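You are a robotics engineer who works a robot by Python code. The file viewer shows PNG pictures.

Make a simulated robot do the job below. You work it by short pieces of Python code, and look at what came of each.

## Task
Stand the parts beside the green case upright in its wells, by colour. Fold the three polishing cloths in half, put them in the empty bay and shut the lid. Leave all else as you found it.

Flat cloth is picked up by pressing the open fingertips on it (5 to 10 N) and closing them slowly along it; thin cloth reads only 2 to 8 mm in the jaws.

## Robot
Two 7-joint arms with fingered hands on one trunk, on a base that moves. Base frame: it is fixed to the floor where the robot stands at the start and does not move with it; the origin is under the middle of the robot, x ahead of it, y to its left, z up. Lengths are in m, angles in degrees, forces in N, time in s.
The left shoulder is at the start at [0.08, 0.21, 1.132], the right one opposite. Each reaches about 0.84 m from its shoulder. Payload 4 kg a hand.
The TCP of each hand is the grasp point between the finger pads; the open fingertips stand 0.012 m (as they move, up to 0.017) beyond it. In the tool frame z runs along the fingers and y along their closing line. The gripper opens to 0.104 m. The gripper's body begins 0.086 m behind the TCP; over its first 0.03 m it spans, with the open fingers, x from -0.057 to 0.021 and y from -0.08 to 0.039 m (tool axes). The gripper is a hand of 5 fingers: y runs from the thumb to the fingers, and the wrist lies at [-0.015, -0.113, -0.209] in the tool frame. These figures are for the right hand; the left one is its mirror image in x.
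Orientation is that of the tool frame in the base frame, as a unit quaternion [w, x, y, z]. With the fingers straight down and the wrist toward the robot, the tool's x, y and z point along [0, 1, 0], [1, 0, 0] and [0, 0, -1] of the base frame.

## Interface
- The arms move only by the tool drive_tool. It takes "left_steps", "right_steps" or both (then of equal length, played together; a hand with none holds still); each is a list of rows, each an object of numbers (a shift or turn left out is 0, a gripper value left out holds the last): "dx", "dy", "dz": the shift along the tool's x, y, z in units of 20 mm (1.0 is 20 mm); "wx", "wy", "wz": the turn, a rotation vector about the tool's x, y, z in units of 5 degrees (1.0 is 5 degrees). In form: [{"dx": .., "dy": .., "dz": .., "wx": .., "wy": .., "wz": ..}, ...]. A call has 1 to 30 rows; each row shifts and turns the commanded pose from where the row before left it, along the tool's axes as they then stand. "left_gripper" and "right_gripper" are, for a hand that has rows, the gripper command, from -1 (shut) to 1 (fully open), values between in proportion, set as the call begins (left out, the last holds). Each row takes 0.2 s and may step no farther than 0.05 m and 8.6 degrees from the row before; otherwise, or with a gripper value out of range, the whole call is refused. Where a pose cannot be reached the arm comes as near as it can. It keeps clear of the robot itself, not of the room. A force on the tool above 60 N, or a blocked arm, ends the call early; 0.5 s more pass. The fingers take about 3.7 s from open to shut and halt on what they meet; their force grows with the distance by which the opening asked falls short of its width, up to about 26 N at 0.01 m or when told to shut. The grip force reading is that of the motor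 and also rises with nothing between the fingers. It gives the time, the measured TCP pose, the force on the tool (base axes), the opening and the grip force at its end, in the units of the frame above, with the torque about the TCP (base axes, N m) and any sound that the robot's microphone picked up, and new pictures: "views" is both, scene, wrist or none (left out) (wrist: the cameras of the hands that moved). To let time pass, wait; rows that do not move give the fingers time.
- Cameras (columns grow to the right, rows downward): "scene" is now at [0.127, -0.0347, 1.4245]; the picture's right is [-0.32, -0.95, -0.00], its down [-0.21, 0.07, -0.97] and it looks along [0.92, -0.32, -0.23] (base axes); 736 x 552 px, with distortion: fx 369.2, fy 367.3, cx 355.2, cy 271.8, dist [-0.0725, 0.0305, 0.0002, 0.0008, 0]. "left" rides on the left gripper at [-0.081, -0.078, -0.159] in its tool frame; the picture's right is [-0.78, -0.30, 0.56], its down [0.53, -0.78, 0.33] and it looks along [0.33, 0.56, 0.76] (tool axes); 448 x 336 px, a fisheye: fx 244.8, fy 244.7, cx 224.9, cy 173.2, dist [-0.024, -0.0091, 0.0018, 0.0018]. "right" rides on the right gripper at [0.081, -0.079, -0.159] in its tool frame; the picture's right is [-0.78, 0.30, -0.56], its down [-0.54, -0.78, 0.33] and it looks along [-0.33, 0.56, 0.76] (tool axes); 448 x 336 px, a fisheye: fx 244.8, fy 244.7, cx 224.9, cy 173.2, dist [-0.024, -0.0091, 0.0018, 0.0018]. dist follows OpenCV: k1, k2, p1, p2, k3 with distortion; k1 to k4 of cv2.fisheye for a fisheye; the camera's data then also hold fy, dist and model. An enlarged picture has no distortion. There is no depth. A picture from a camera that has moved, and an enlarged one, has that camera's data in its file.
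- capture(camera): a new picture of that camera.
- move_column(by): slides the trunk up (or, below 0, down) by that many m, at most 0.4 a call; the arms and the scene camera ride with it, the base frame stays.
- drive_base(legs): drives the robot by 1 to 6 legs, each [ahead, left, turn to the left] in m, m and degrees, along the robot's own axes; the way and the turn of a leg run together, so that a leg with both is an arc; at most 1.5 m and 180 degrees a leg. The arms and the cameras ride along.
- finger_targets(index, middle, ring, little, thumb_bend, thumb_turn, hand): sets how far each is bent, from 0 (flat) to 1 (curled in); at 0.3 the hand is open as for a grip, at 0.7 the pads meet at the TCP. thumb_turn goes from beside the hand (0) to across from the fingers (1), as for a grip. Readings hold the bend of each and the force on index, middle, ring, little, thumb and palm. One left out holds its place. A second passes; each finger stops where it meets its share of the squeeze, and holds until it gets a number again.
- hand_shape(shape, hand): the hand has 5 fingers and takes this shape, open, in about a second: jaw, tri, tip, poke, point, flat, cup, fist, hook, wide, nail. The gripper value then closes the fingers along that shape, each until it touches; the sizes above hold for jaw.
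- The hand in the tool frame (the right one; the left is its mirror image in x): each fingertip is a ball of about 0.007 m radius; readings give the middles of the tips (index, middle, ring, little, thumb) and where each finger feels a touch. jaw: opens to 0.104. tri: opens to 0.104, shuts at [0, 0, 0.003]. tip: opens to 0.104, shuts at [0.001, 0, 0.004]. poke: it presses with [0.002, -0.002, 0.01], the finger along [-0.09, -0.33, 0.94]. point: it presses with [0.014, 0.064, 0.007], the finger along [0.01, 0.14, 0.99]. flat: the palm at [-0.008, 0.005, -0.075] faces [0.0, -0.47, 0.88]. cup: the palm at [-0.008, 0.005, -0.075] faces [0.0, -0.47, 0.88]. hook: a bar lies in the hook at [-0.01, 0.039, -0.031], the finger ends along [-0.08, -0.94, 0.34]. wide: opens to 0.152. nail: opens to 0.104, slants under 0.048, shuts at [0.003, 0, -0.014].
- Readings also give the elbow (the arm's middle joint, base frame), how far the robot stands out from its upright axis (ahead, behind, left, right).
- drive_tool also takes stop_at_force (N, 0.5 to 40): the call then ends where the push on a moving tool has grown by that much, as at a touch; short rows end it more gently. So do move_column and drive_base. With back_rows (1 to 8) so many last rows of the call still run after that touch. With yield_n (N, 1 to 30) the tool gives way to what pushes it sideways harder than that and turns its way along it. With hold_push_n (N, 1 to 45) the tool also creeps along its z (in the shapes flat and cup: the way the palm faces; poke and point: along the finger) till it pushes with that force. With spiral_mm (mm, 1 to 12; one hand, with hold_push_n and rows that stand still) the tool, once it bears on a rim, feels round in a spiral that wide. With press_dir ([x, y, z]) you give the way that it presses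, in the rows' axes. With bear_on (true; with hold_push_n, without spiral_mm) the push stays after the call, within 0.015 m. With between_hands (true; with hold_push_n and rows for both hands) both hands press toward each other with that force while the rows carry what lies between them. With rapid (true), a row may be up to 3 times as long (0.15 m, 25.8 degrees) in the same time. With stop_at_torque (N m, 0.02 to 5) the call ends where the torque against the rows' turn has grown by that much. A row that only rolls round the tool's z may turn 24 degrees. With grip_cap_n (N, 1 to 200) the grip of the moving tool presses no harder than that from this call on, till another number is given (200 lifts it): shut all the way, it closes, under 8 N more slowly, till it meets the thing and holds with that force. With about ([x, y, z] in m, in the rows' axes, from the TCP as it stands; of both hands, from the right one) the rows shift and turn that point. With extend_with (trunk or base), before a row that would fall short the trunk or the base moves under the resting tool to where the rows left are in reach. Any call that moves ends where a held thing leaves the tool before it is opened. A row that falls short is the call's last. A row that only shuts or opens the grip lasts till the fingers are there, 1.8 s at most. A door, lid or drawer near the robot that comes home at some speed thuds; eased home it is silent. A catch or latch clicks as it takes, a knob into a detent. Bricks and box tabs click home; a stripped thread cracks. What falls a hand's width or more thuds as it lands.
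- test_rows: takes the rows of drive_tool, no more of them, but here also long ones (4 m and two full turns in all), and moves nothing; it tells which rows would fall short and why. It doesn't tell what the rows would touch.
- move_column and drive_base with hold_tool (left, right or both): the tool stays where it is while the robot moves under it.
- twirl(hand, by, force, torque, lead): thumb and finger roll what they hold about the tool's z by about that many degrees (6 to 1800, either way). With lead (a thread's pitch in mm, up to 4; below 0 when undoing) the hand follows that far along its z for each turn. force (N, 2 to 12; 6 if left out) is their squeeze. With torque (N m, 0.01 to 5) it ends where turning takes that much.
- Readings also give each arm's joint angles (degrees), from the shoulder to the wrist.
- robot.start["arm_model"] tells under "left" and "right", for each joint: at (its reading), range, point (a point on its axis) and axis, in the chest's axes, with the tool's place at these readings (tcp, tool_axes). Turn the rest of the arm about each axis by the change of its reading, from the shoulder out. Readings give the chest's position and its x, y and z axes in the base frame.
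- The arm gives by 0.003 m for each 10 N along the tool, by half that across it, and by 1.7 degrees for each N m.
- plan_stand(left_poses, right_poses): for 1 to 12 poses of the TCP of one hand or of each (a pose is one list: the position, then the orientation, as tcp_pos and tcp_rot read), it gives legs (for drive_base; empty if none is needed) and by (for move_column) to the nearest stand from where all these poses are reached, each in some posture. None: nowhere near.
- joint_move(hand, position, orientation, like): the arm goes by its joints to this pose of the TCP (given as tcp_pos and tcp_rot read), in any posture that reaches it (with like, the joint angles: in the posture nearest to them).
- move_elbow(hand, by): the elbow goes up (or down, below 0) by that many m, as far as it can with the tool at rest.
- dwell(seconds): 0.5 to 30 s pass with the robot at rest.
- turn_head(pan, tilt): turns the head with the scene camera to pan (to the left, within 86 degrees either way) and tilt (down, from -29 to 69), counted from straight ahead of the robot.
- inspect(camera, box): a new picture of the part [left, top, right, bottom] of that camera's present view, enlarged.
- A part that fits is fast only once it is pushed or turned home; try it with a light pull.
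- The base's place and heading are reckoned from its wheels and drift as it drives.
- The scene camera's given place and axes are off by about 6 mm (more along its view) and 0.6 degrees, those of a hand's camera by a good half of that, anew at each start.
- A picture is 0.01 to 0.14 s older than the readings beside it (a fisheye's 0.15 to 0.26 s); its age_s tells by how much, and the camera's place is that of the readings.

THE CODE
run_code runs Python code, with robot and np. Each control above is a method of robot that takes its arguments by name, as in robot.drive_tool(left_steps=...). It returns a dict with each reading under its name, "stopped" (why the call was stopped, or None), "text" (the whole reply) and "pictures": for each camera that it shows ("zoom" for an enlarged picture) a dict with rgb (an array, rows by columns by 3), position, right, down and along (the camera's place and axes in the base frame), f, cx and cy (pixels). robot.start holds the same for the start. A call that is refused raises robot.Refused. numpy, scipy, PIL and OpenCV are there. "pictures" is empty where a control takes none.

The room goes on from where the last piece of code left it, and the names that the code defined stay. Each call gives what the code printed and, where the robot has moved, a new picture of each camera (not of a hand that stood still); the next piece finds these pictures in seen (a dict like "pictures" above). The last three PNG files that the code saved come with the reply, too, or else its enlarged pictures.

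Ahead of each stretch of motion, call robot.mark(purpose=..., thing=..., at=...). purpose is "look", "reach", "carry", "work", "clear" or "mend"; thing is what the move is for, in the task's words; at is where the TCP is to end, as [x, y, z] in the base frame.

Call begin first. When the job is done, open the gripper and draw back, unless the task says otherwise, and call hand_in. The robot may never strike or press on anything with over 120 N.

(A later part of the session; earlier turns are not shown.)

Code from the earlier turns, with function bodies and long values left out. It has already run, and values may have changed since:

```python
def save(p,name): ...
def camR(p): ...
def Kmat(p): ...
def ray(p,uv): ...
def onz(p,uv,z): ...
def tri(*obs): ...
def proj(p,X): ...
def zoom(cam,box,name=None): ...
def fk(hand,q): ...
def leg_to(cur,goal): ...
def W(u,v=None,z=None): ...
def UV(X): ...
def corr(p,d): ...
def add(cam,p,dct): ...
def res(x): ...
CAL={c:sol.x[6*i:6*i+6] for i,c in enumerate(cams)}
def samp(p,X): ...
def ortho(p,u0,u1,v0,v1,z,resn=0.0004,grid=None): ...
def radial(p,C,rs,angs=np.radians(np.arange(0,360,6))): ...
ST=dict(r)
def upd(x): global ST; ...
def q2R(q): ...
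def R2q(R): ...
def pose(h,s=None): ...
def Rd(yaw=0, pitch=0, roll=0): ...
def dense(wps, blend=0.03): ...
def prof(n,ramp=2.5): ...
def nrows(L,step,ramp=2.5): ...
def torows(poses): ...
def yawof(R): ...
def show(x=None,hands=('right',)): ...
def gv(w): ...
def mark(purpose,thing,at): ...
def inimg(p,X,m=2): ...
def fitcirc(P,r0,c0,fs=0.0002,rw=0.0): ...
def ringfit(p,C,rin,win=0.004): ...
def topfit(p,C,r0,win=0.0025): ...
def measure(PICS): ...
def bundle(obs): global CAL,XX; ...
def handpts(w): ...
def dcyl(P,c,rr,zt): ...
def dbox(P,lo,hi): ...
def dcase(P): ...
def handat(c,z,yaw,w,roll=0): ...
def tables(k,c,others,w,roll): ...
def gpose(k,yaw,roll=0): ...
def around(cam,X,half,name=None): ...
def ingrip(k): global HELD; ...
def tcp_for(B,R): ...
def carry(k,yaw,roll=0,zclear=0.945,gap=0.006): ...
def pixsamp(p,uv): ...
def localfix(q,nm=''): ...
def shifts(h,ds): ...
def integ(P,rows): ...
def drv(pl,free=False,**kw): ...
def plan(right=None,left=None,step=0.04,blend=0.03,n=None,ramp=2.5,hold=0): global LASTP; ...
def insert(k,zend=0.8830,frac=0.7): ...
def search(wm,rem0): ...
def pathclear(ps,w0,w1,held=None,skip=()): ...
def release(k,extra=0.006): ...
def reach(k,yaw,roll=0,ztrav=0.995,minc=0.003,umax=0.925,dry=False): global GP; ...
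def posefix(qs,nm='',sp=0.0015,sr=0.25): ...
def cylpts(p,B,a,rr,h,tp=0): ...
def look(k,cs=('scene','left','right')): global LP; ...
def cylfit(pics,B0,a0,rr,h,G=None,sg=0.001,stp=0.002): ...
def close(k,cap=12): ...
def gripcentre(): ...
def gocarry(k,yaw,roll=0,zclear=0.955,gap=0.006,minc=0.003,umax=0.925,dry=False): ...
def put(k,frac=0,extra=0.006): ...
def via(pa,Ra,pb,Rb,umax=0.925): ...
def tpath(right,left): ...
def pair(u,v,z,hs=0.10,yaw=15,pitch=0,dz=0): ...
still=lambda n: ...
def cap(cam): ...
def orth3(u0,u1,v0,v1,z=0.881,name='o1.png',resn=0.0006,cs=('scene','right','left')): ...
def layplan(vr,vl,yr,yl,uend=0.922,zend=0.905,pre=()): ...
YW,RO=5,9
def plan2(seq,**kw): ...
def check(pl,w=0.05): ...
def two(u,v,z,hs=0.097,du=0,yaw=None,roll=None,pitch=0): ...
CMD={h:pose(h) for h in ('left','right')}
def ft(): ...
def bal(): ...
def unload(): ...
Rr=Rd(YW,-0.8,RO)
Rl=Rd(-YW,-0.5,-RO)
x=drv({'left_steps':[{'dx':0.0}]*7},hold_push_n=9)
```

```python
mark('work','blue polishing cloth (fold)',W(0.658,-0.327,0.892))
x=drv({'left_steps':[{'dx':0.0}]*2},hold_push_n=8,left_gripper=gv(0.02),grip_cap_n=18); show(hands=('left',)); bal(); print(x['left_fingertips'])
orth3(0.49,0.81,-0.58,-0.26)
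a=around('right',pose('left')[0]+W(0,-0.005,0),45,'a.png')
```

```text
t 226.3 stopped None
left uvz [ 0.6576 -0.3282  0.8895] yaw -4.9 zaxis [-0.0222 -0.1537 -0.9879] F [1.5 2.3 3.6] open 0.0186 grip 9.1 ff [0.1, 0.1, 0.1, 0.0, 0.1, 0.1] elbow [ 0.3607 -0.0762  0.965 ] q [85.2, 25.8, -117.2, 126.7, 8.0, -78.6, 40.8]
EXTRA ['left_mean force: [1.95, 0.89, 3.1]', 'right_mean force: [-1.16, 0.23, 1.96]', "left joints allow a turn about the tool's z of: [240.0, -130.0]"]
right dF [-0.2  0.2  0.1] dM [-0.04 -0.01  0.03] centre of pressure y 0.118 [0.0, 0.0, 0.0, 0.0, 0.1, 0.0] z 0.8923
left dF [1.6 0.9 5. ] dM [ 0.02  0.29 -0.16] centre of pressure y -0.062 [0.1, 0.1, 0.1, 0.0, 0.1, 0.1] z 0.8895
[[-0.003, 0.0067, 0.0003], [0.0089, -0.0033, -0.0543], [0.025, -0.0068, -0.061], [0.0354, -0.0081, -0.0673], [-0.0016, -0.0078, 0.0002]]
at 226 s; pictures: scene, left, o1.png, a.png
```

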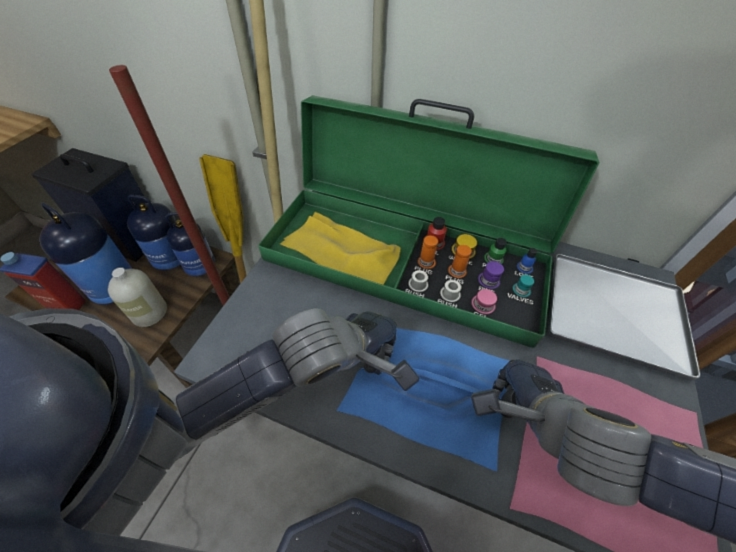

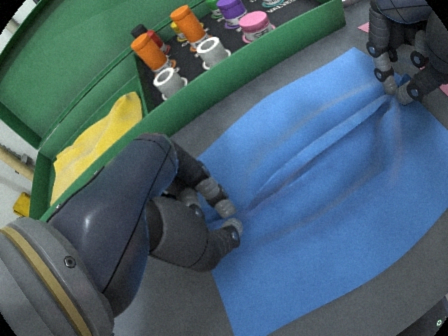

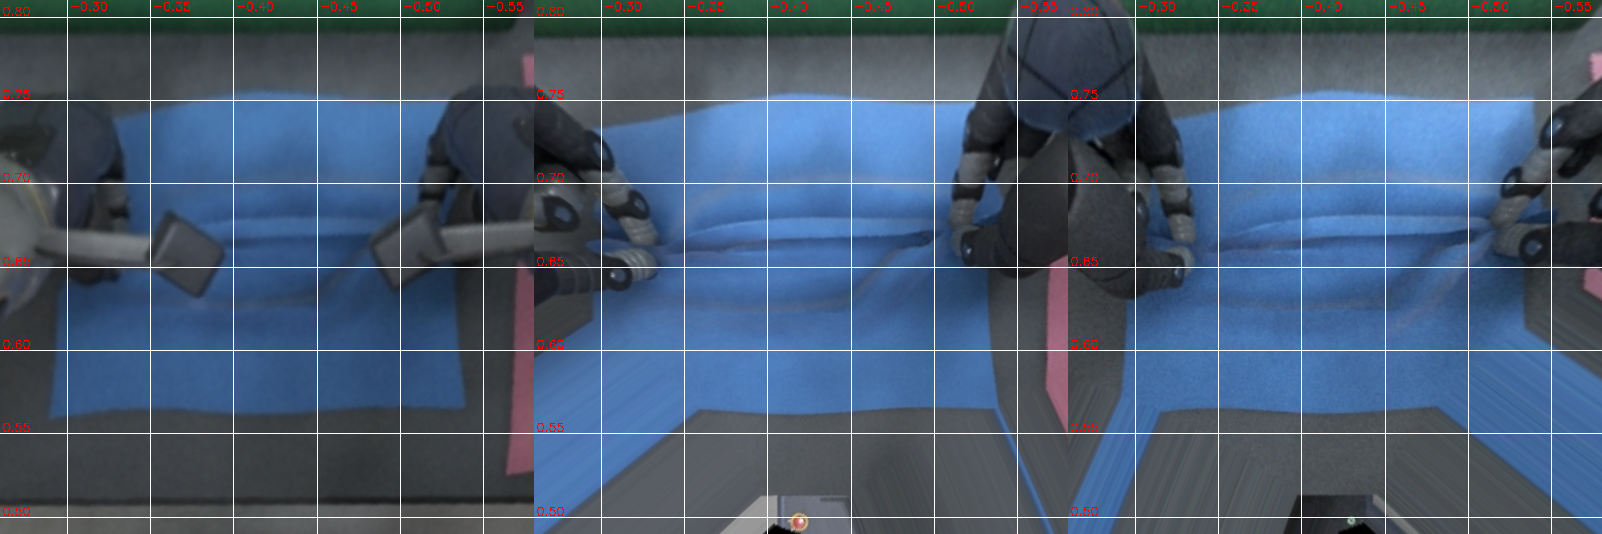

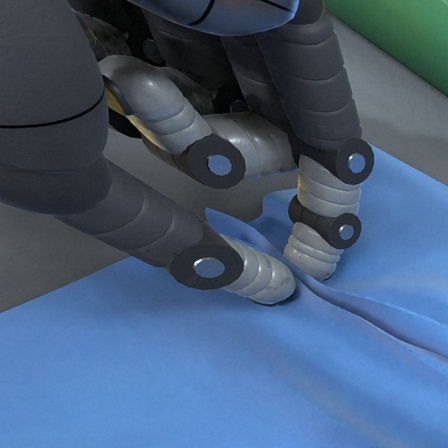

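```python
x=drv({'left_steps':[{'dx':0.0}]*2},left_gripper=-1,grip_cap_n=18); show(hands=('left',)); print(x['left_fingertips'])
mark('work','blue polishing cloth (fold)',W(0.658,-0.517,1.015))
unload()
x=drv(plan(right=[(W(0.658,-0.5165,1.015),Rd(YW,0,RO))],left=[(W(0.662,-0.3285,1.015),Rd(-YW,0,-RO))],step=0.018,hold=2),free=True); show(hands=('right','left')); print(x['right_fingertips'],x['left_fingertips'])
a=corr(zoom('right',[20,60,235,275],'a.png'),CAL['right']); c=corr(zoom('left',[215,60,430,275],'c.png'),CAL['left']); b=around('scene',W(0.66,-0.42,0.96),85,'b.png')
```

```text
t 227.3 stopped None
left uvz [ 0.6572 -0.3307  0.8908] yaw -4.9 zaxis [-0.0202 -0.1577 -0.9873] F [ 1.3 -1.5  6.5] open 0.0099 grip 18.4 ff [0.0, 0.0, 0.0, 0.0, 0.0, 0.1] elbow [ 0.3612 -0.0771  0.964 ] q [85.0, 25.6, -117.1, 126.8, 8.0, -78.5, 40.8]
EXTRA ['left_mean force: [1.99, 1.35, 6.37]', 'right_mean force: [-0.94, 0.12, 1.74]', "left joints allow a turn about the tool's z of: [240.0, -130.0]"]
[[-0.0013, 0.0067, 0.0017], [0.0093, -0.002, -0.0583], [0.0254, -0.0034, -0.065], [0.0368, -0.006, -0.0699], [0.0011, -0.008, 0.0003]]
left meas-cmd mm [-0.   1.8 -0.2] deg [ 0.19 -0.    0.38]
right meas-cmd mm [ 0.3 -0.2 -0.8] deg [ 0.28 -0.12 -0.14]
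t 230.0 stopped None
right uvz [ 0.6583 -0.5167  1.0142] yaw 5.2 zaxis [-0.0183  0.1534 -0.988 ] F [ 0.1  0.4 -1.3] open 0.0149 grip 17.9 ff [0.1, 0.1, 0.1, 0.0, 0.0, 0.0] elbow [ 0.5544 -0.8741  1.233 ] q [48.6, 90.2, -93.5, 135.5, 51.2, -76.1, 90.5]
left uvz [ 0.662  -0.3267  1.0148] yaw -5.4 zaxis [-0.017  -0.1556 -0.9877] F [-0.1  0.1 -0.8] open 0.0074 grip 17.7 ff [0.1, 0.0, 0.0, 0.1, 0.0, 0.1] elbow [ 0.4857 -0.0978  0.981 ] q [38.7, 35.7, -61.9, 135.3, 25.1, -109.9, 44.5]
EXTRA ['left_mean force: [-0.09, 0.16, -0.66]', 'right_mean force: [0.18, 0.31, -1.19]', "left joints allow a turn about the tool's z of: [240.0, -10.0]", "right joints allow a turn about the tool's z of: [80.0, -40.0]"]
[[0.0003, 0.0154, 0.0027], [-0.009, -0.0021, -0.0593], [-0.0259, -0.0036, -0.0658], [-0.0366, -0.0053, -0.0707], [0.0011, 0.0019, -0.001]] [[-0.0014, 0.0076, 0.0027], [0.0093, -0.002, -0.0583], [0.026, -0.0042, -0.0653], [0.0368, -0.006, -0.0699], [0.0011, -0.008, 0.0003]]
at 231 s; pictures: scene, right, left, a.png, c.png, b.png
```

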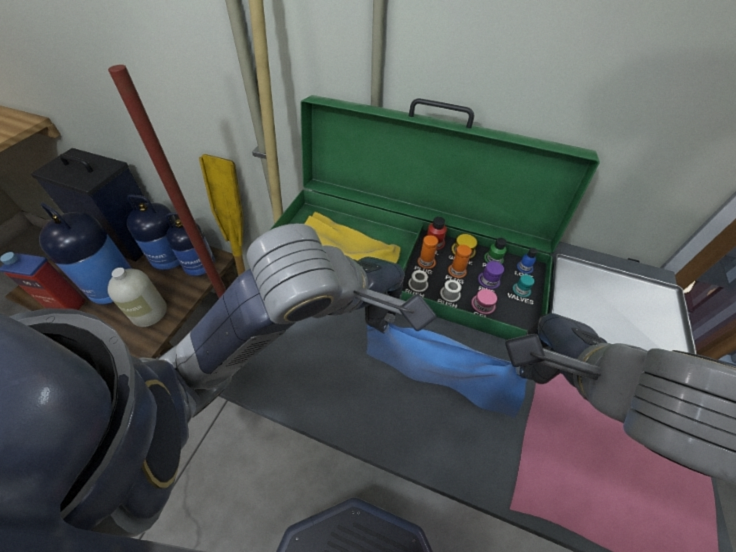

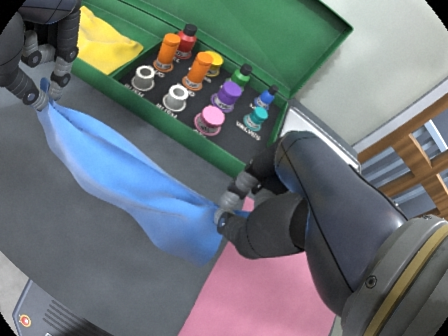

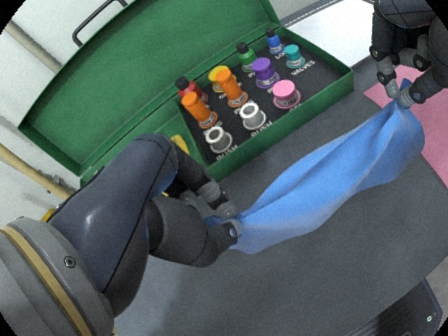

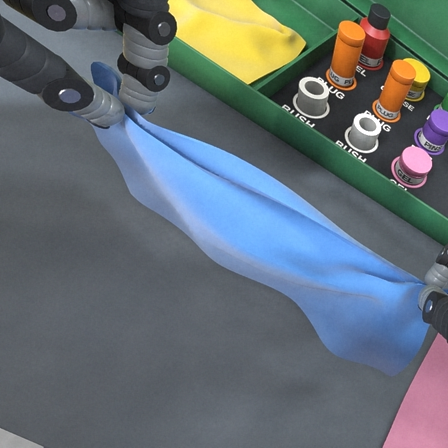

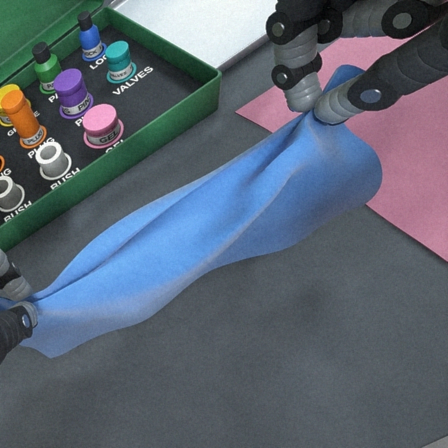

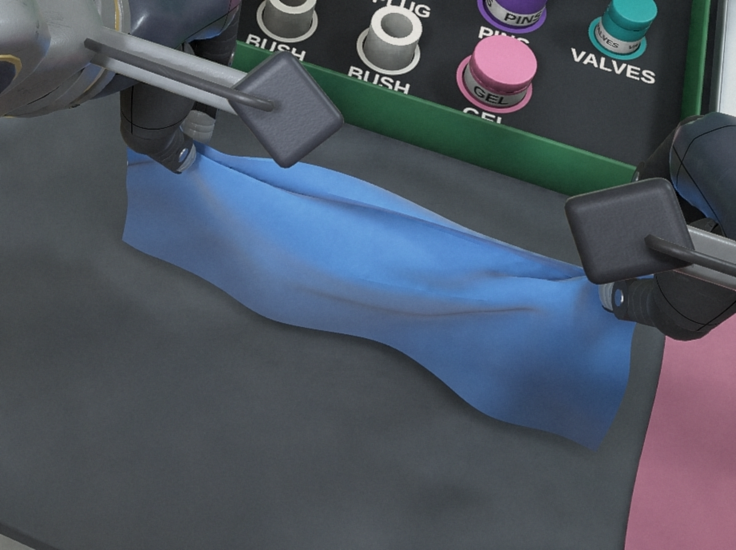

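```python
for k,o in {'NL':[(b,(122,240)),(c,(53,358))],'NR':[(b,(598,448)),(a,(395,376))]}.items():
    X,e=tri(*o); print(k,UV(X),e)
def lay2(way,hs,du): return [two(u,v,z,hs=hs,du=du,yaw=y,roll=ro) for u,v,z,y,ro in way]
way=[(0.665,-0.39,1.03,5,9),(0.69,-0.160,1.03,8,7),(0.79,-0.160,1.008,10,6),(0.895,-0.160,0.962,10,6),(0.924,-0.160,0.914,10,6)]
pl=plan2(lay2(way,0.0945,0.003),step=0.025,blend=0.05,hold=1); ok=check(pl,0.0)
print(np.round([np.linalg.norm(a_[0]-b_[0]) for a_,b_ in zip(LASTP['right'],LASTP['left'])],4))
if ok and len(pl['right_steps'])<=30:
    mark('carry','blue polishing cloth',W(0.921,-0.2545,0.914))
    x=drv(pl,free=True); show(hands=('right','left'))
    orth3(0.77,1.01,-0.33,0.01,z=0.893)
```

```text
NL [ 0.6538 -0.303   0.9095] [0.0017, 0.0017]
NR [ 0.6315 -0.5393  0.9308] [0.0003, 0.0003]
26 every row is in reach cam gap 0.090 (0.0136, 'red', 24)
[0.189  0.189  0.189  0.1889 0.1889 0.189  0.189  0.189  0.189  0.189  0.189  0.189  0.189  0.1891 0.1891 0.1891 0.1891 0.1891 0.1891 0.1891 0.1891
 0.1891 0.1891 0.1891 0.1891 0.1891]
left meas-cmd mm [0.5 1.9 1.1] deg [-0.11  0.24  0.2 ]
right meas-cmd mm [ 1.4 -1.   0.4] deg [-0.13  0.03  0.15]
t 237.7 stopped None
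right uvz [ 0.9224 -0.2555  0.9144] yaw 9.8 zaxis [-0.016   0.1039 -0.9945] F [0.1 1.  0.4] open 0.0149 grip 17.4 ff [0.0, 0.0, 0.1, 0.1, 0.0, 0.1] elbow [ 0.6554 -0.5639  1.175 ] q [-17.8, 79.0, -92.2, 35.3, 57.8, -51.2, 58.1]
left uvz [ 0.9275 -0.0636  0.9151] yaw -10.2 zaxis [-0.0156 -0.0991 -0.995 ] F [ 0.5  0.7 -0.5] open 0.0074 grip 17.9 ff [0.1, 0.0, 0.1, 0.1, 0.1, 0.0] elbow [ 0.5253 -0.028   1.058 ] q [46.2, 57.4, -49.4, 57.3, 56.1, -65.4, -16.5]
EXTRA ["left joints allow a turn about the tool's z of: [50.0, -120.0]", "right joints allow a turn about the tool's z of: [30.0, -60.0]"]
at 238 s; pictures: scene, right, left, o1.png
```

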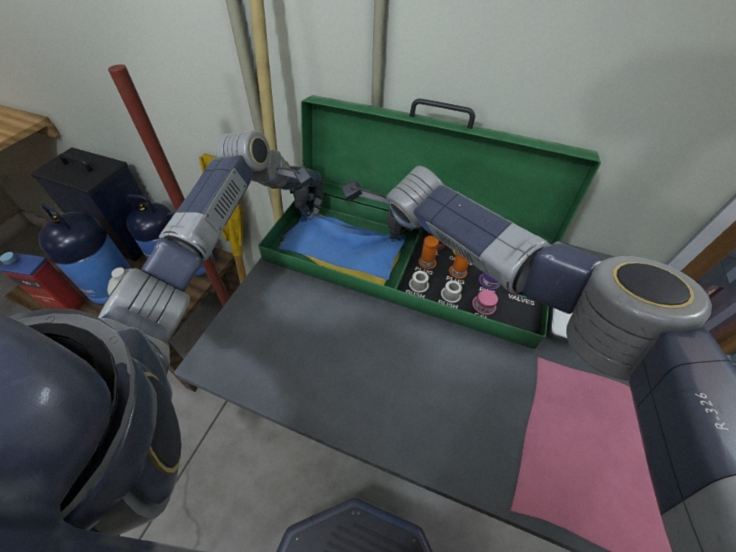

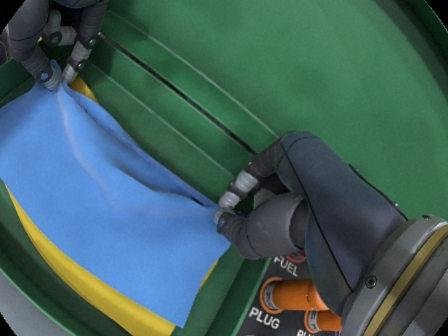

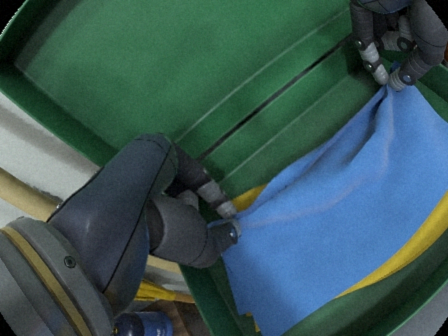

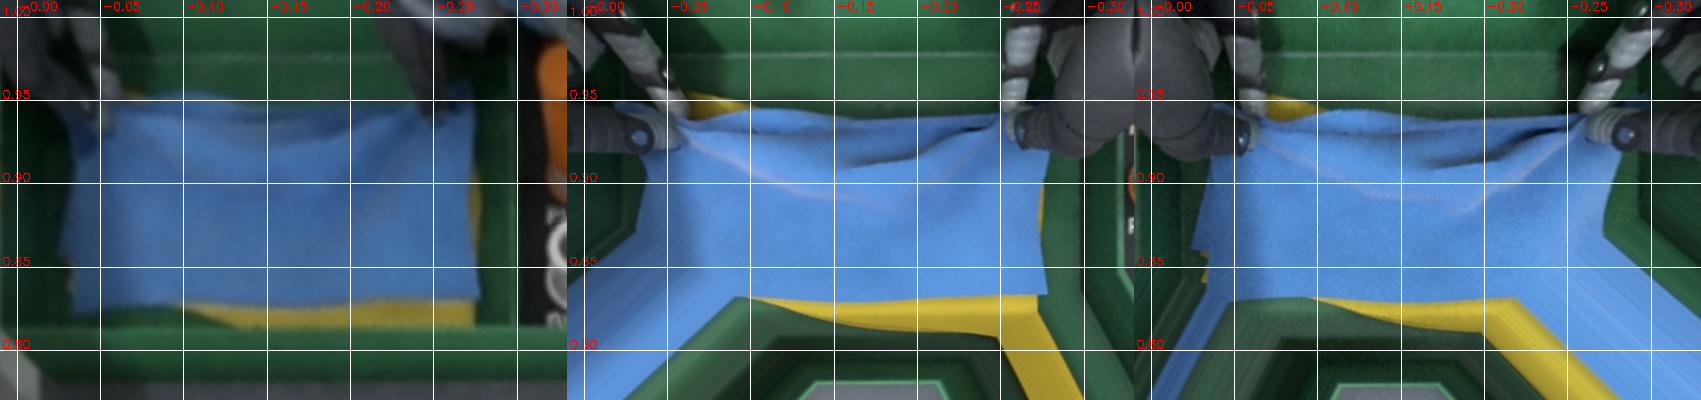

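```python
a=around('scene',W(0.875,-0.045,0.895),32,'a.png'); b=around('left',W(0.87,-0.035,0.895),60,'b.png'); c=around('right',W(0.87,-0.265,0.895),60,'c.png')
```

```text
at 238 s; pictures: a.png, b.png, c.png
```

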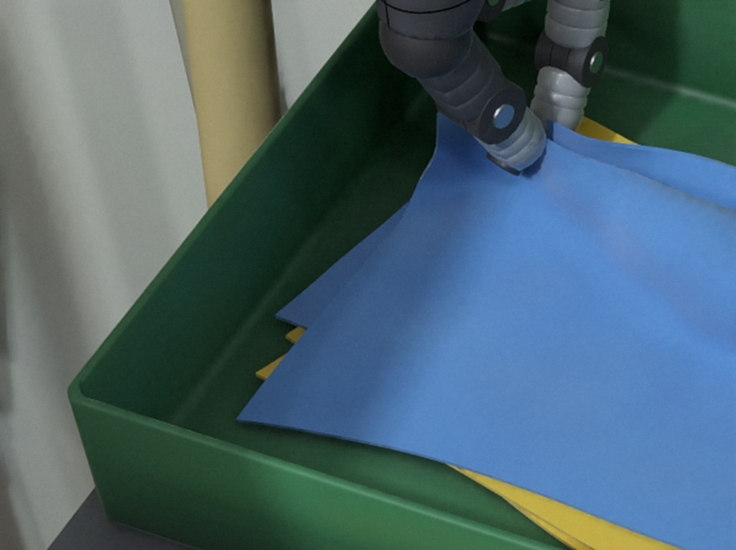

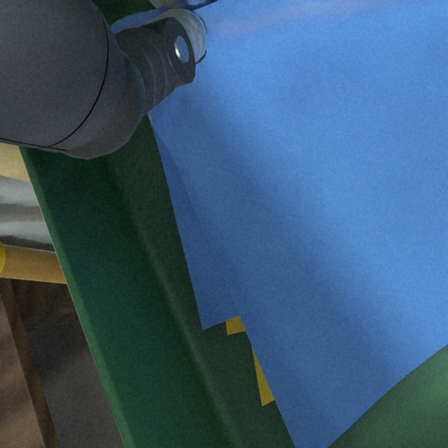

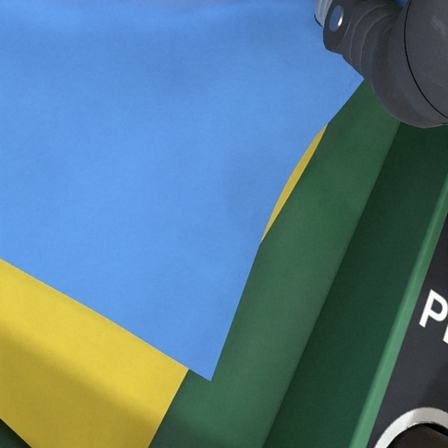

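```python
way=[(0.90,-0.160,0.97,10,6),(0.87,-0.160,1.055,10,6),(0.66,-0.160,1.055,8,7),(0.615,-0.160,1.03,8,7),(0.625,-0.160,1.0,8,7),(0.685,-0.160,0.95,8,7),(0.745,-0.160,0.903,8,7)]
pl=plan2(lay2(way,0.0945,0.003),step=0.028,blend=0.03); ok=check(pl,0.0)
seq=lay2(way,0.0945,0.003)+[two(0.70,-0.16,0.93,pitch=-10),two(0.625,-0.16,0.90,pitch=-20),two(0.58,-0.16,0.90,pitch=-20),two(0.52,-0.16,0.90,pitch=-20)]
print(tpath([s[0] for s in seq],[s[1] for s in seq]))
```

```text
24 every row is in reach cam gap 0.090 (0.0119, 'case', 23)
left hand would fall short: row 11 (row 11: joint 1, 6 at its end (1 is at the shoulder); short by 0.036 m and 0.0 degrees; another posture of the arm reaches the last pose; with extend_with the robot looks for a place from which the rows are in reach)
at 238 s; pictures: scene
```

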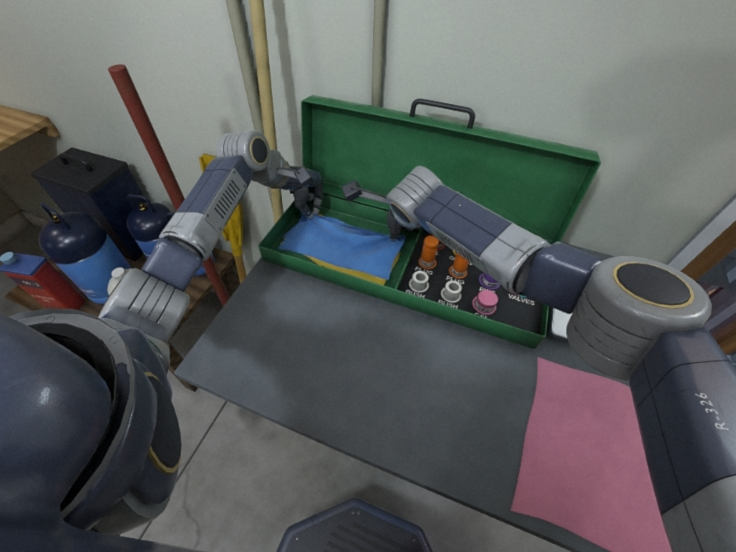

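```python
for vc in (-0.16,-0.25,-0.33,-0.42):
  for pt in (-5,-12):
    way=[(0.87,-0.160,1.055,10,6),(0.70,-0.160,1.055,8,7),(0.615,vc,1.03,8,7),(0.745,vc,0.903,8,7)]
    seq=lay2(way,0.0945,0.003)+[two(0.70,vc,0.93,pitch=pt),two(0.625,vc,0.895,pitch=pt),two(0.58,vc,0.895,pitch=pt),two(0.55,vc,0.895,pitch=pt),two(0.52,vc,0.895,pitch=pt),two(0.50,vc,0.895,pitch=pt)]
    print(vc,pt,tpath([s[0] for s in seq],[s[1] for s in seq])[:330])
```

```text
-0.16 -5 left hand would fall short: row 9 (row 9: joint 6 at its end (1 is at the shoulder); short by 0.019 m and 0.0 degrees; another posture of the arm reaches the last pose; with extend_with the robot looks for a place from which the rows are in reach)
-0.16 -12 left hand would fall short: row 9, 10 (row 9: joint 1, 6 at its end (1 is at the shoulder); short by 0.028 m and 0.0 degrees; another posture of the arm reaches the last pose; with extend_with the robot looks for a place from which the rows are in reach)
-0.25 -5 every row is in reach
-0.25 -12 every row is in reach
-0.33 -5 left hand would fall short: row 9, 10 (row 9: the arm would meet the robot's body; short by 0.012 m and 0.0 degrees; the last pose is in reach with the trunk moved by 0.05 m; with extend_with the robot looks for a place from which the rows are in reach)
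-0.33 -12 left hand would fall short: row 10 (row 10: the arm would meet the robot's body; short by 0.022 m and 0.0 degrees; the last pose is in reach with the trunk moved by 0.05 m; with extend_with the robot looks for a place from which the rows are in reach)
-0.42 -5 left hand would fall short: row 10 (row 10: the arm would meet the robot's body; short by 0.021 m and 0.0 degrees; the last pose is in reach with the trunk moved by 0.05 m; with extend_with the robot looks for a place from which the rows are in reach)
right hand would fall short: row 10 (row 10: the arm would meet the robot's bo
-0.42 -12 left hand would fall short: row 10 (row 10: the arm would meet the robot's body; short by 0.011 m and 0.0 degrees; the last pose is in reach with the trunk moved by 0.05 m; with extend_with the robot looks for a place from which the rows are in reach)
right hand would fall short: row 10 (row 10: the arm would meet the robot's bo
at 238 s; pictures: scene
```

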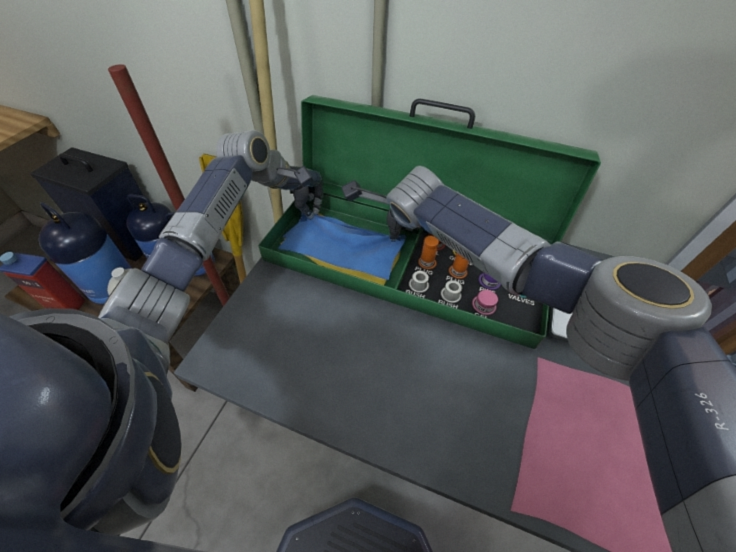

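```python
vc=-0.25
way=[(0.90,-0.160,0.97,10,6),(0.87,-0.160,1.055,10,6),(0.68,-0.23,1.055,8,7),(0.615,vc,1.03,8,7),(0.625,vc,1.0,8,7),(0.685,vc,0.95,8,7),(0.745,vc,0.903,8,7)]
pl=plan2(lay2(way,0.0945,0.003),step=0.026,blend=0.03,hold=1); ok=check(pl,0.0)
if ok and len(pl['right_steps'])<=30:
    mark('mend','blue polishing cloth',W(0.742,vc-0.0945,0.903))
    x=drv(pl,free=True); show(hands=('right','left'))
    orth3(0.49,0.81,-0.41,-0.09)
```

```text
27 every row is in reach cam gap 0.090 (0.0119, 'case', 25)
left meas-cmd mm [-0.   0.   0.8] deg [-0.14  0.1  -0.12]
right meas-cmd mm [-0.1 -0.3 -0. ] deg [-0.11 -0.47 -0.22]
t 244.0 stopped None
right uvz [ 0.7419 -0.3448  0.903 ] yaw 8.2 zaxis [-0.0138  0.1129 -0.9935] F [-0.6  2.5  0. ] open 0.0146 grip 18.1 ff [0.1, 0.1, 0.0, 0.1, 0.0, 0.0] elbow [ 0.6638 -0.6864  1.198 ] q [6.1, 82.5, -108.8, 95.6, 40.2, -67.3, 100.9]
left uvz [ 0.748  -0.1555  0.9038] yaw -7.9 zaxis [-0.0143 -0.1194 -0.9927] F [1.  0.4 0.8] open 0.0074 grip 18.2 ff [0.0, 0.0, 0.0, 0.1, 0.1, 0.1] elbow [ 0.3738 -0.0651  0.972 ] q [80.0, 31.2, -73.4, 108.5, 40.1, -77.2, 0.6]
EXTRA ["left joints allow a turn about the tool's z of: [190.0, -70.0]", "right joints allow a turn about the tool's z of: [120.0, -60.0]"]
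at 244 s; pictures: scene, right, left, o1.png
```

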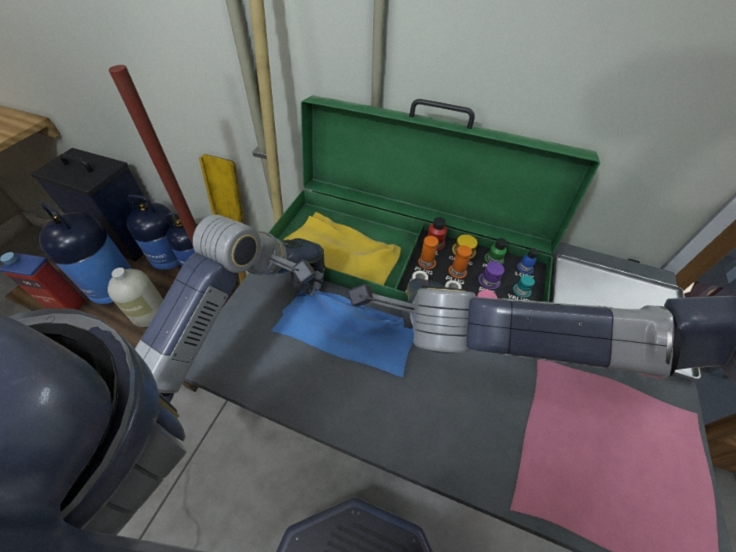

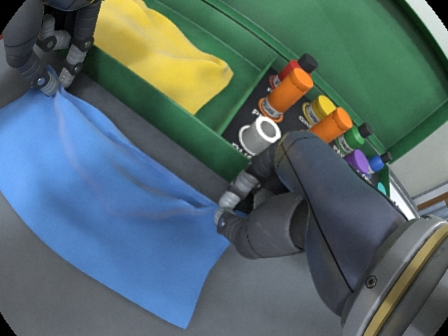

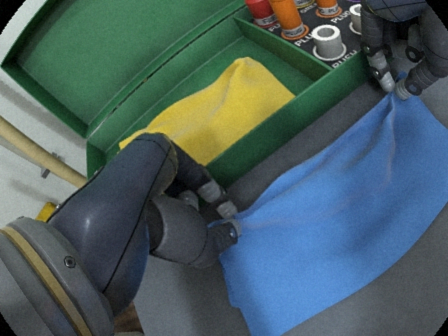

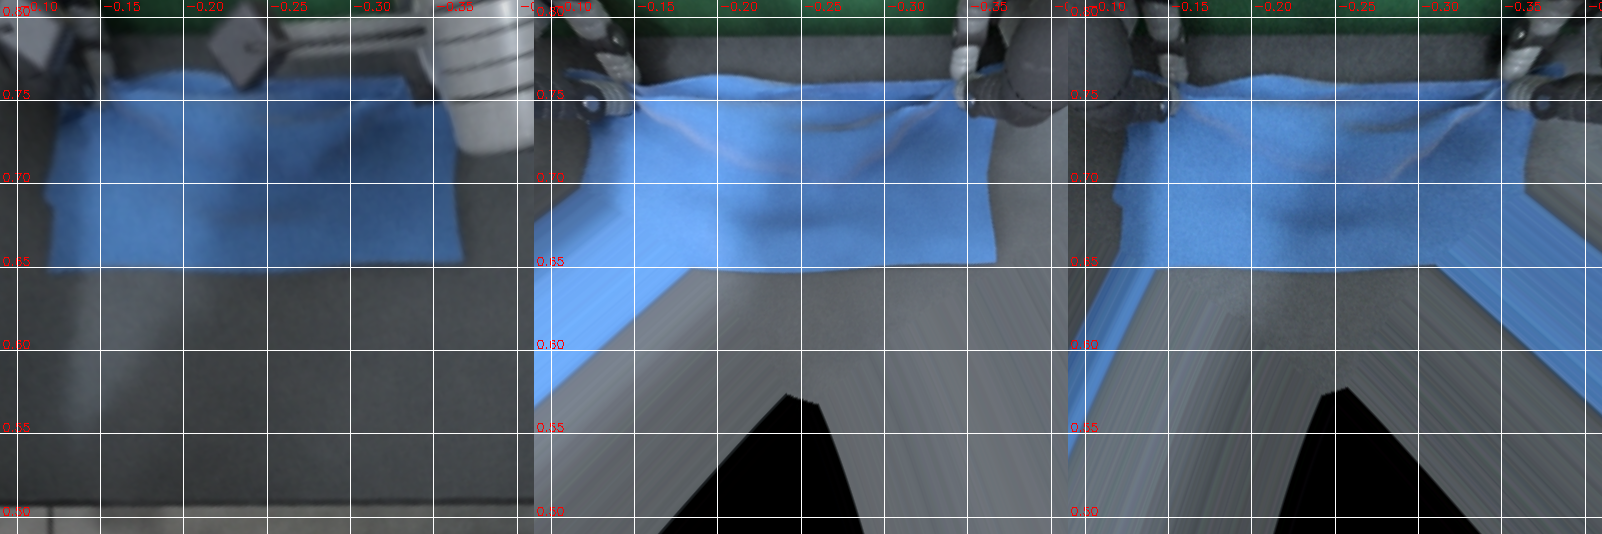

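```python
mark('mend','blue polishing cloth',W(0.642,-0.342,0.895))
x=drv(still(2),right_gripper=gv(0.028),left_gripper=gv(0.028))
seq=[two(0.748,-0.25,0.945,hs=0.0945,du=0.003,yaw=8,roll=7),two(0.645,-0.246,0.93,du=0.001,pitch=-8),two(0.641,-0.246,0.90,du=0.001,pitch=-8)]
pl=plan2(seq,step=0.03,blend=0.02); ok=check(pl,0.03)
x=drv(pl,free=True); show(hands=('right','left'))
orth3(0.49,0.81,-0.41,-0.09)
for h in ('right','left'):
    p,R=pose(h); print(h,UV(p+R@np.array(ST[h+'_fingertips'][0])),UV(p+R@np.array(ST[h+'_fingertips'][4])))
a=around('right',W(0.72,-0.15,0.885),70,'a.png'); b=around('left',W(0.72,-0.35,0.885),70,'b.png')
```

```text
9 every row is in reach cam gap 0.090 (0.0043, 'case', 0)
left meas-cmd mm [0.8 0.5 0.2] deg [0.01 0.06 0.  ]
right meas-cmd mm [-0.2  0.3  0.1] deg [-0.01  0.05  0.14]
t 248.2 stopped None
right uvz [ 0.6398 -0.3427  0.9001] yaw 4.9 zaxis [-0.1504  0.1447 -0.978 ] F [0.2 0.6 0. ] open 0.0295 grip 0.1 ff [0.0, 0.0, 0.0, 0.1, 0.0, 0.0] elbow [ 0.6646 -0.6712  1.186 ] q [3.3, 80.2, -108.0, 107.1, 43.7, -77.1, 113.6]
left uvz [ 0.6428 -0.1485  0.9002] yaw -5.0 zaxis [-0.1507 -0.1428 -0.9782] F [ 1.5  1.9 -0.3] open 0.0267 grip 0.0 ff [0.0, 0.0, 0.1, 0.0, 0.0, 0.0] elbow [ 0.3315 -0.1624  0.938 ] q [105.8, 12.5, -80.3, 122.2, 32.6, -98.1, -12.7]
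EXTRA ["left joints allow a turn about the tool's z of: [200.0, -30.0]", "right joints allow a turn about the tool's z of: [90.0, -270.0]"]
right [ 0.6599 -0.3401  0.8925] [ 0.6169 -0.3446  0.9001]
left [ 0.6638 -0.1515  0.8927] [ 0.6201 -0.1475  0.9007]
at 248 s; pictures: scene, right, left, o1.png, a.png, b.png
```

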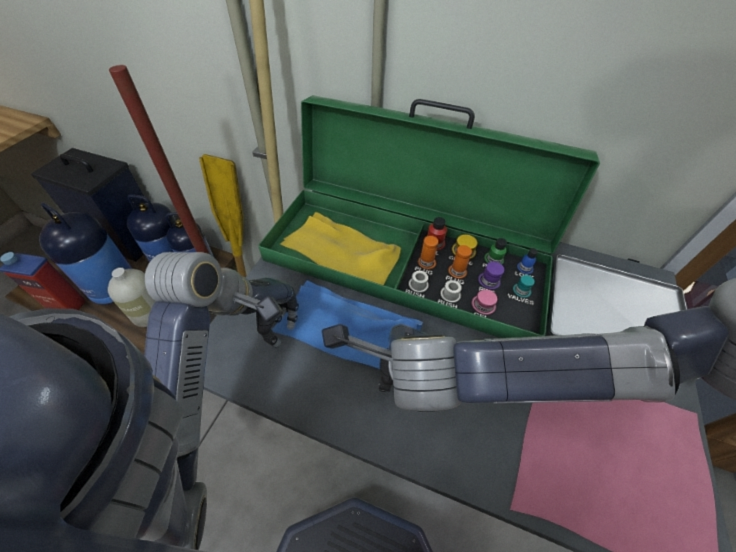

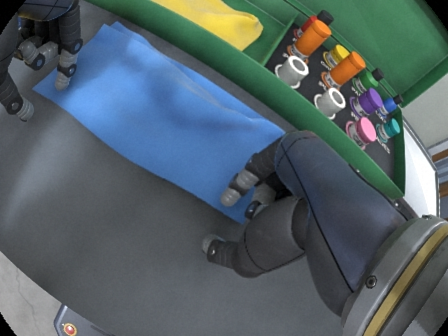

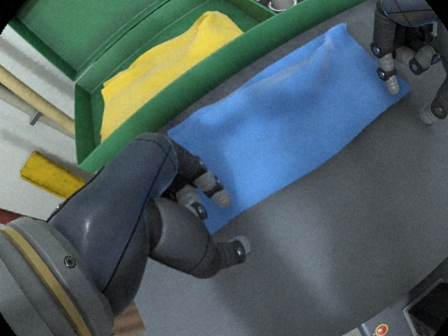

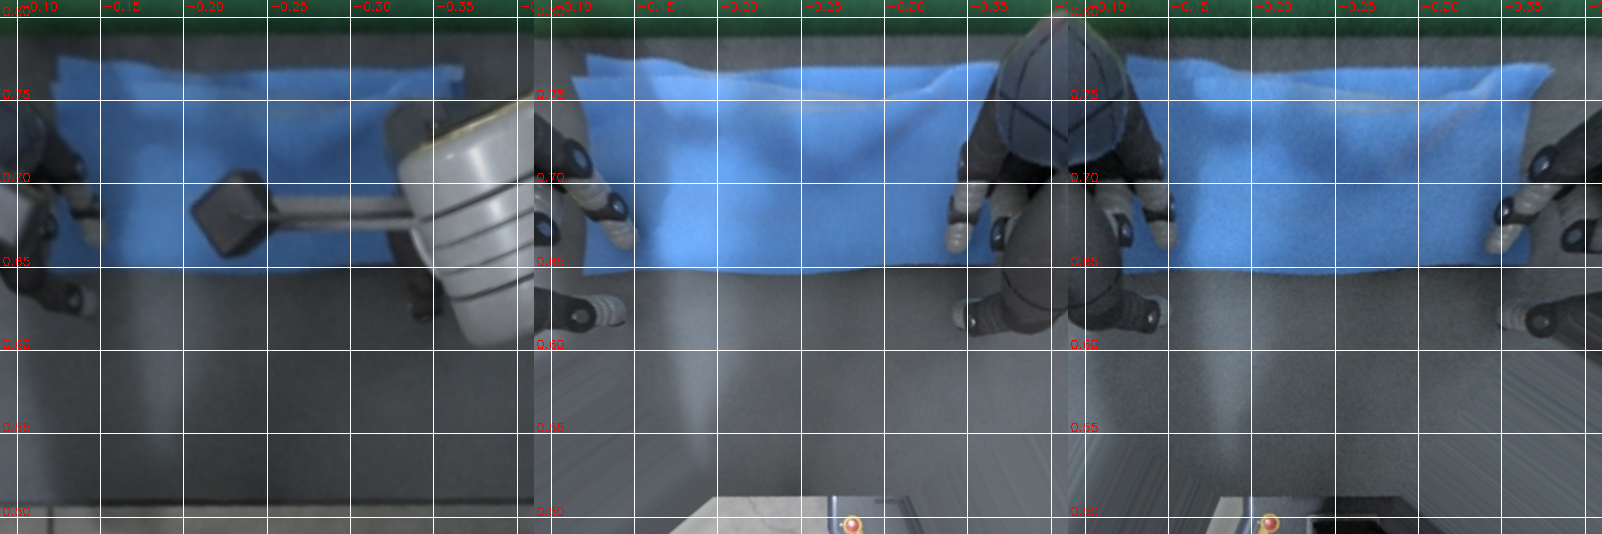

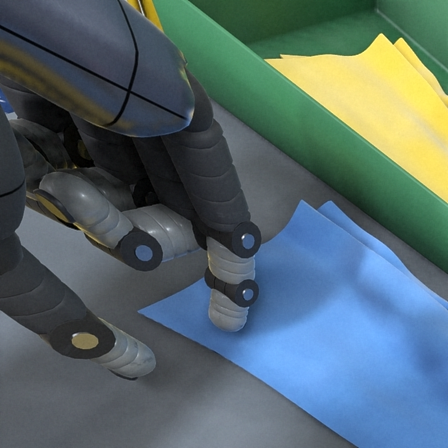

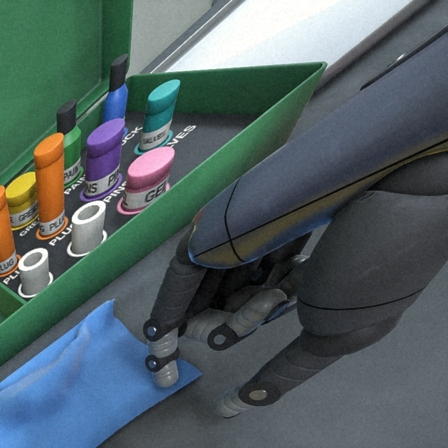

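```python
def drag(du,n,pre=0,f=4.5):
    rows={h+'_steps':[{'dx':0.0}]*pre+shifts(h,[W(du/n,0,0)]*n) for h in ('right','left')}
    return drv(rows,hold_push_n=f)
x=drag(-0.05,7,pre=6); show(hands=('right','left'))
orth3(0.49,0.81,-0.41,-0.09)
a=around('right',W(0.70,-0.15,0.885),70,'a.png')
```

```text
t 251.3 stopped None
right uvz [ 0.5921 -0.3419  0.8954] yaw 4.8 zaxis [-0.1379  0.1461 -0.9796] F [5.1 1.7 5.2] open 0.0291 grip 0.0 ff [6.9, 0.0, 0.0, 0.0, 0.0, 0.0] elbow [ 0.6631 -0.6494  1.166 ] q [-0.9, 76.2, -108.9, 112.4, 39.0, -84.6, 121.3]
left uvz [ 0.5919 -0.1503  0.8954] yaw -5.0 zaxis [-0.1492 -0.144  -0.9783] F [2.2 2.1 2.3] open 0.0273 grip 0.1 ff [0.0, 0.1, 0.0, 0.0, 0.1, 0.1] elbow [ 0.3743 -0.3033  0.943 ] q [105.6, -14.4, -58.6, 129.3, 16.7, -109.3, -43.5]
EXTRA ['right_touch: [[-0.0032, 0.0263, 0.0123], -, -, -, -]', "left joints allow a turn about the tool's z of: [210.0, -80.0]", "right joints allow a turn about the tool's z of: [80.0, -260.0]"]
at 251 s; pictures: scene, right, left, o1.png, a.png
```

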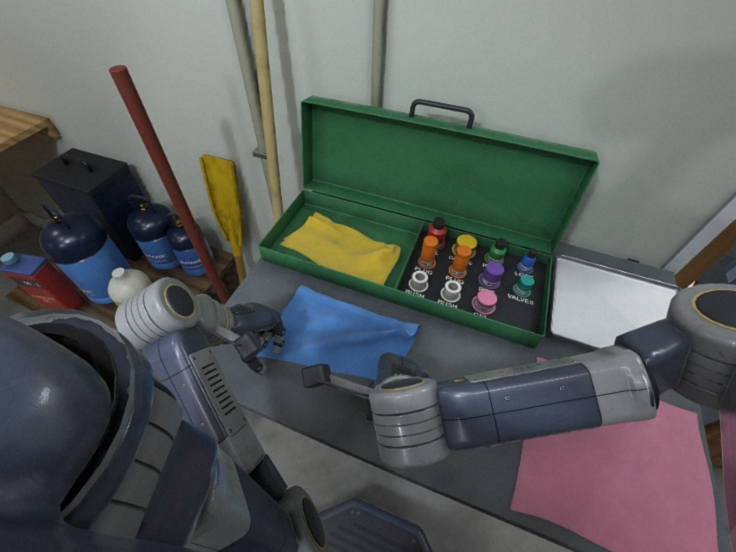

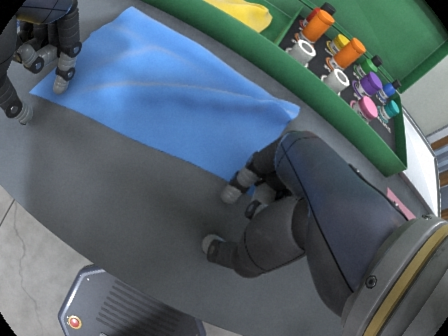

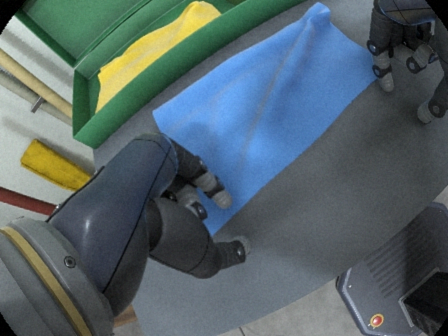

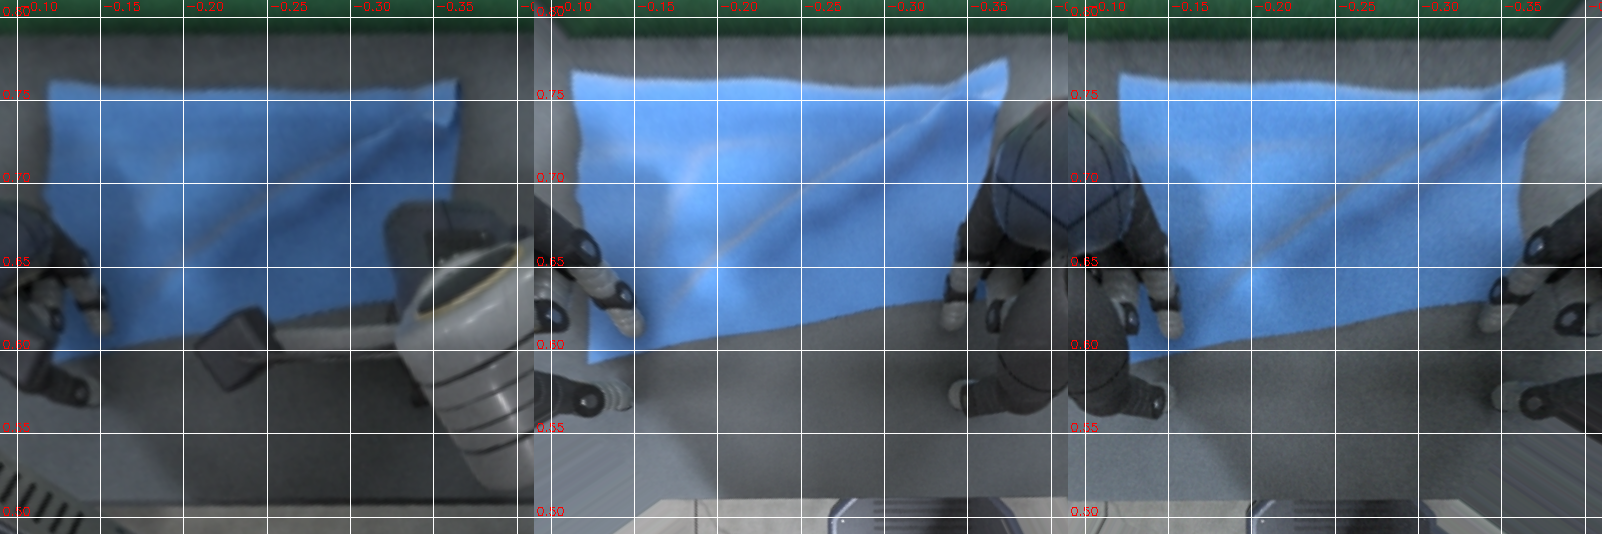

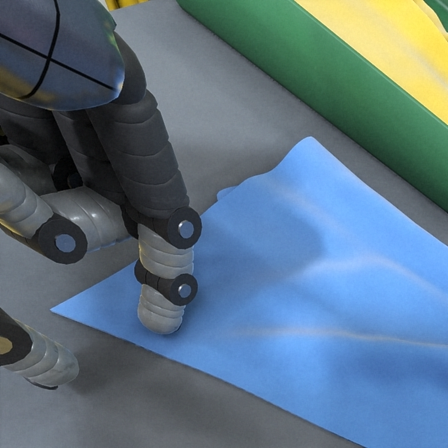

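```python
unload()
Rr=Rd(YW,-8,RO)
x=drv(plan(right=[(W(0.594,-0.34,0.912),Rr),(W(0.630,-0.336,0.912),Rr),(W(0.630,-0.336,0.90),Rr)],step=0.02,blend=0.008),free=True)
x=drv({'right_steps':[{'dx':0.0}]*6+shifts('right',[W(-0.04/7,0,0)]*7)},hold_push_n=4); show(hands=('right','left'))
orth3(0.49,0.81,-0.41,-0.09)
a=around('left',W(0.68,-0.35,0.885),60,'a.png')
```

```text
right meas-cmd mm [-3.1 -0.  -1.1] deg [ 0.79 -0.06  0.21]
t 256.0 stopped None
right uvz [ 0.5879 -0.3351  0.8953] yaw 4.9 zaxis [-0.1559  0.1434 -0.9773] F [5.1 1.7 2.4] open 0.0295 grip 0.1 ff [0.0, 0.0, 0.1, 0.0, 0.0, 0.1] elbow [ 0.6604 -0.645   1.158 ] q [-1.8, 74.8, -107.1, 111.3, 39.6, -85.5, 119.9]
left uvz [ 0.5916 -0.1504  0.8952] yaw -5.0 zaxis [-0.1507 -0.1428 -0.9782] F [0.9 1.9 1.6] open 0.0295 grip 0.1 ff [0.0, 0.0, 0.1, 0.0, 0.1, 0.1] elbow [ 0.374  -0.3023  0.943 ] q [105.6, -14.4, -58.7, 129.3, 16.7, -109.3, -43.4]
EXTRA ["right joints allow a turn about the tool's z of: [80.0, -250.0]"]
at 256 s; pictures: scene, right, o1.png, a.png
```

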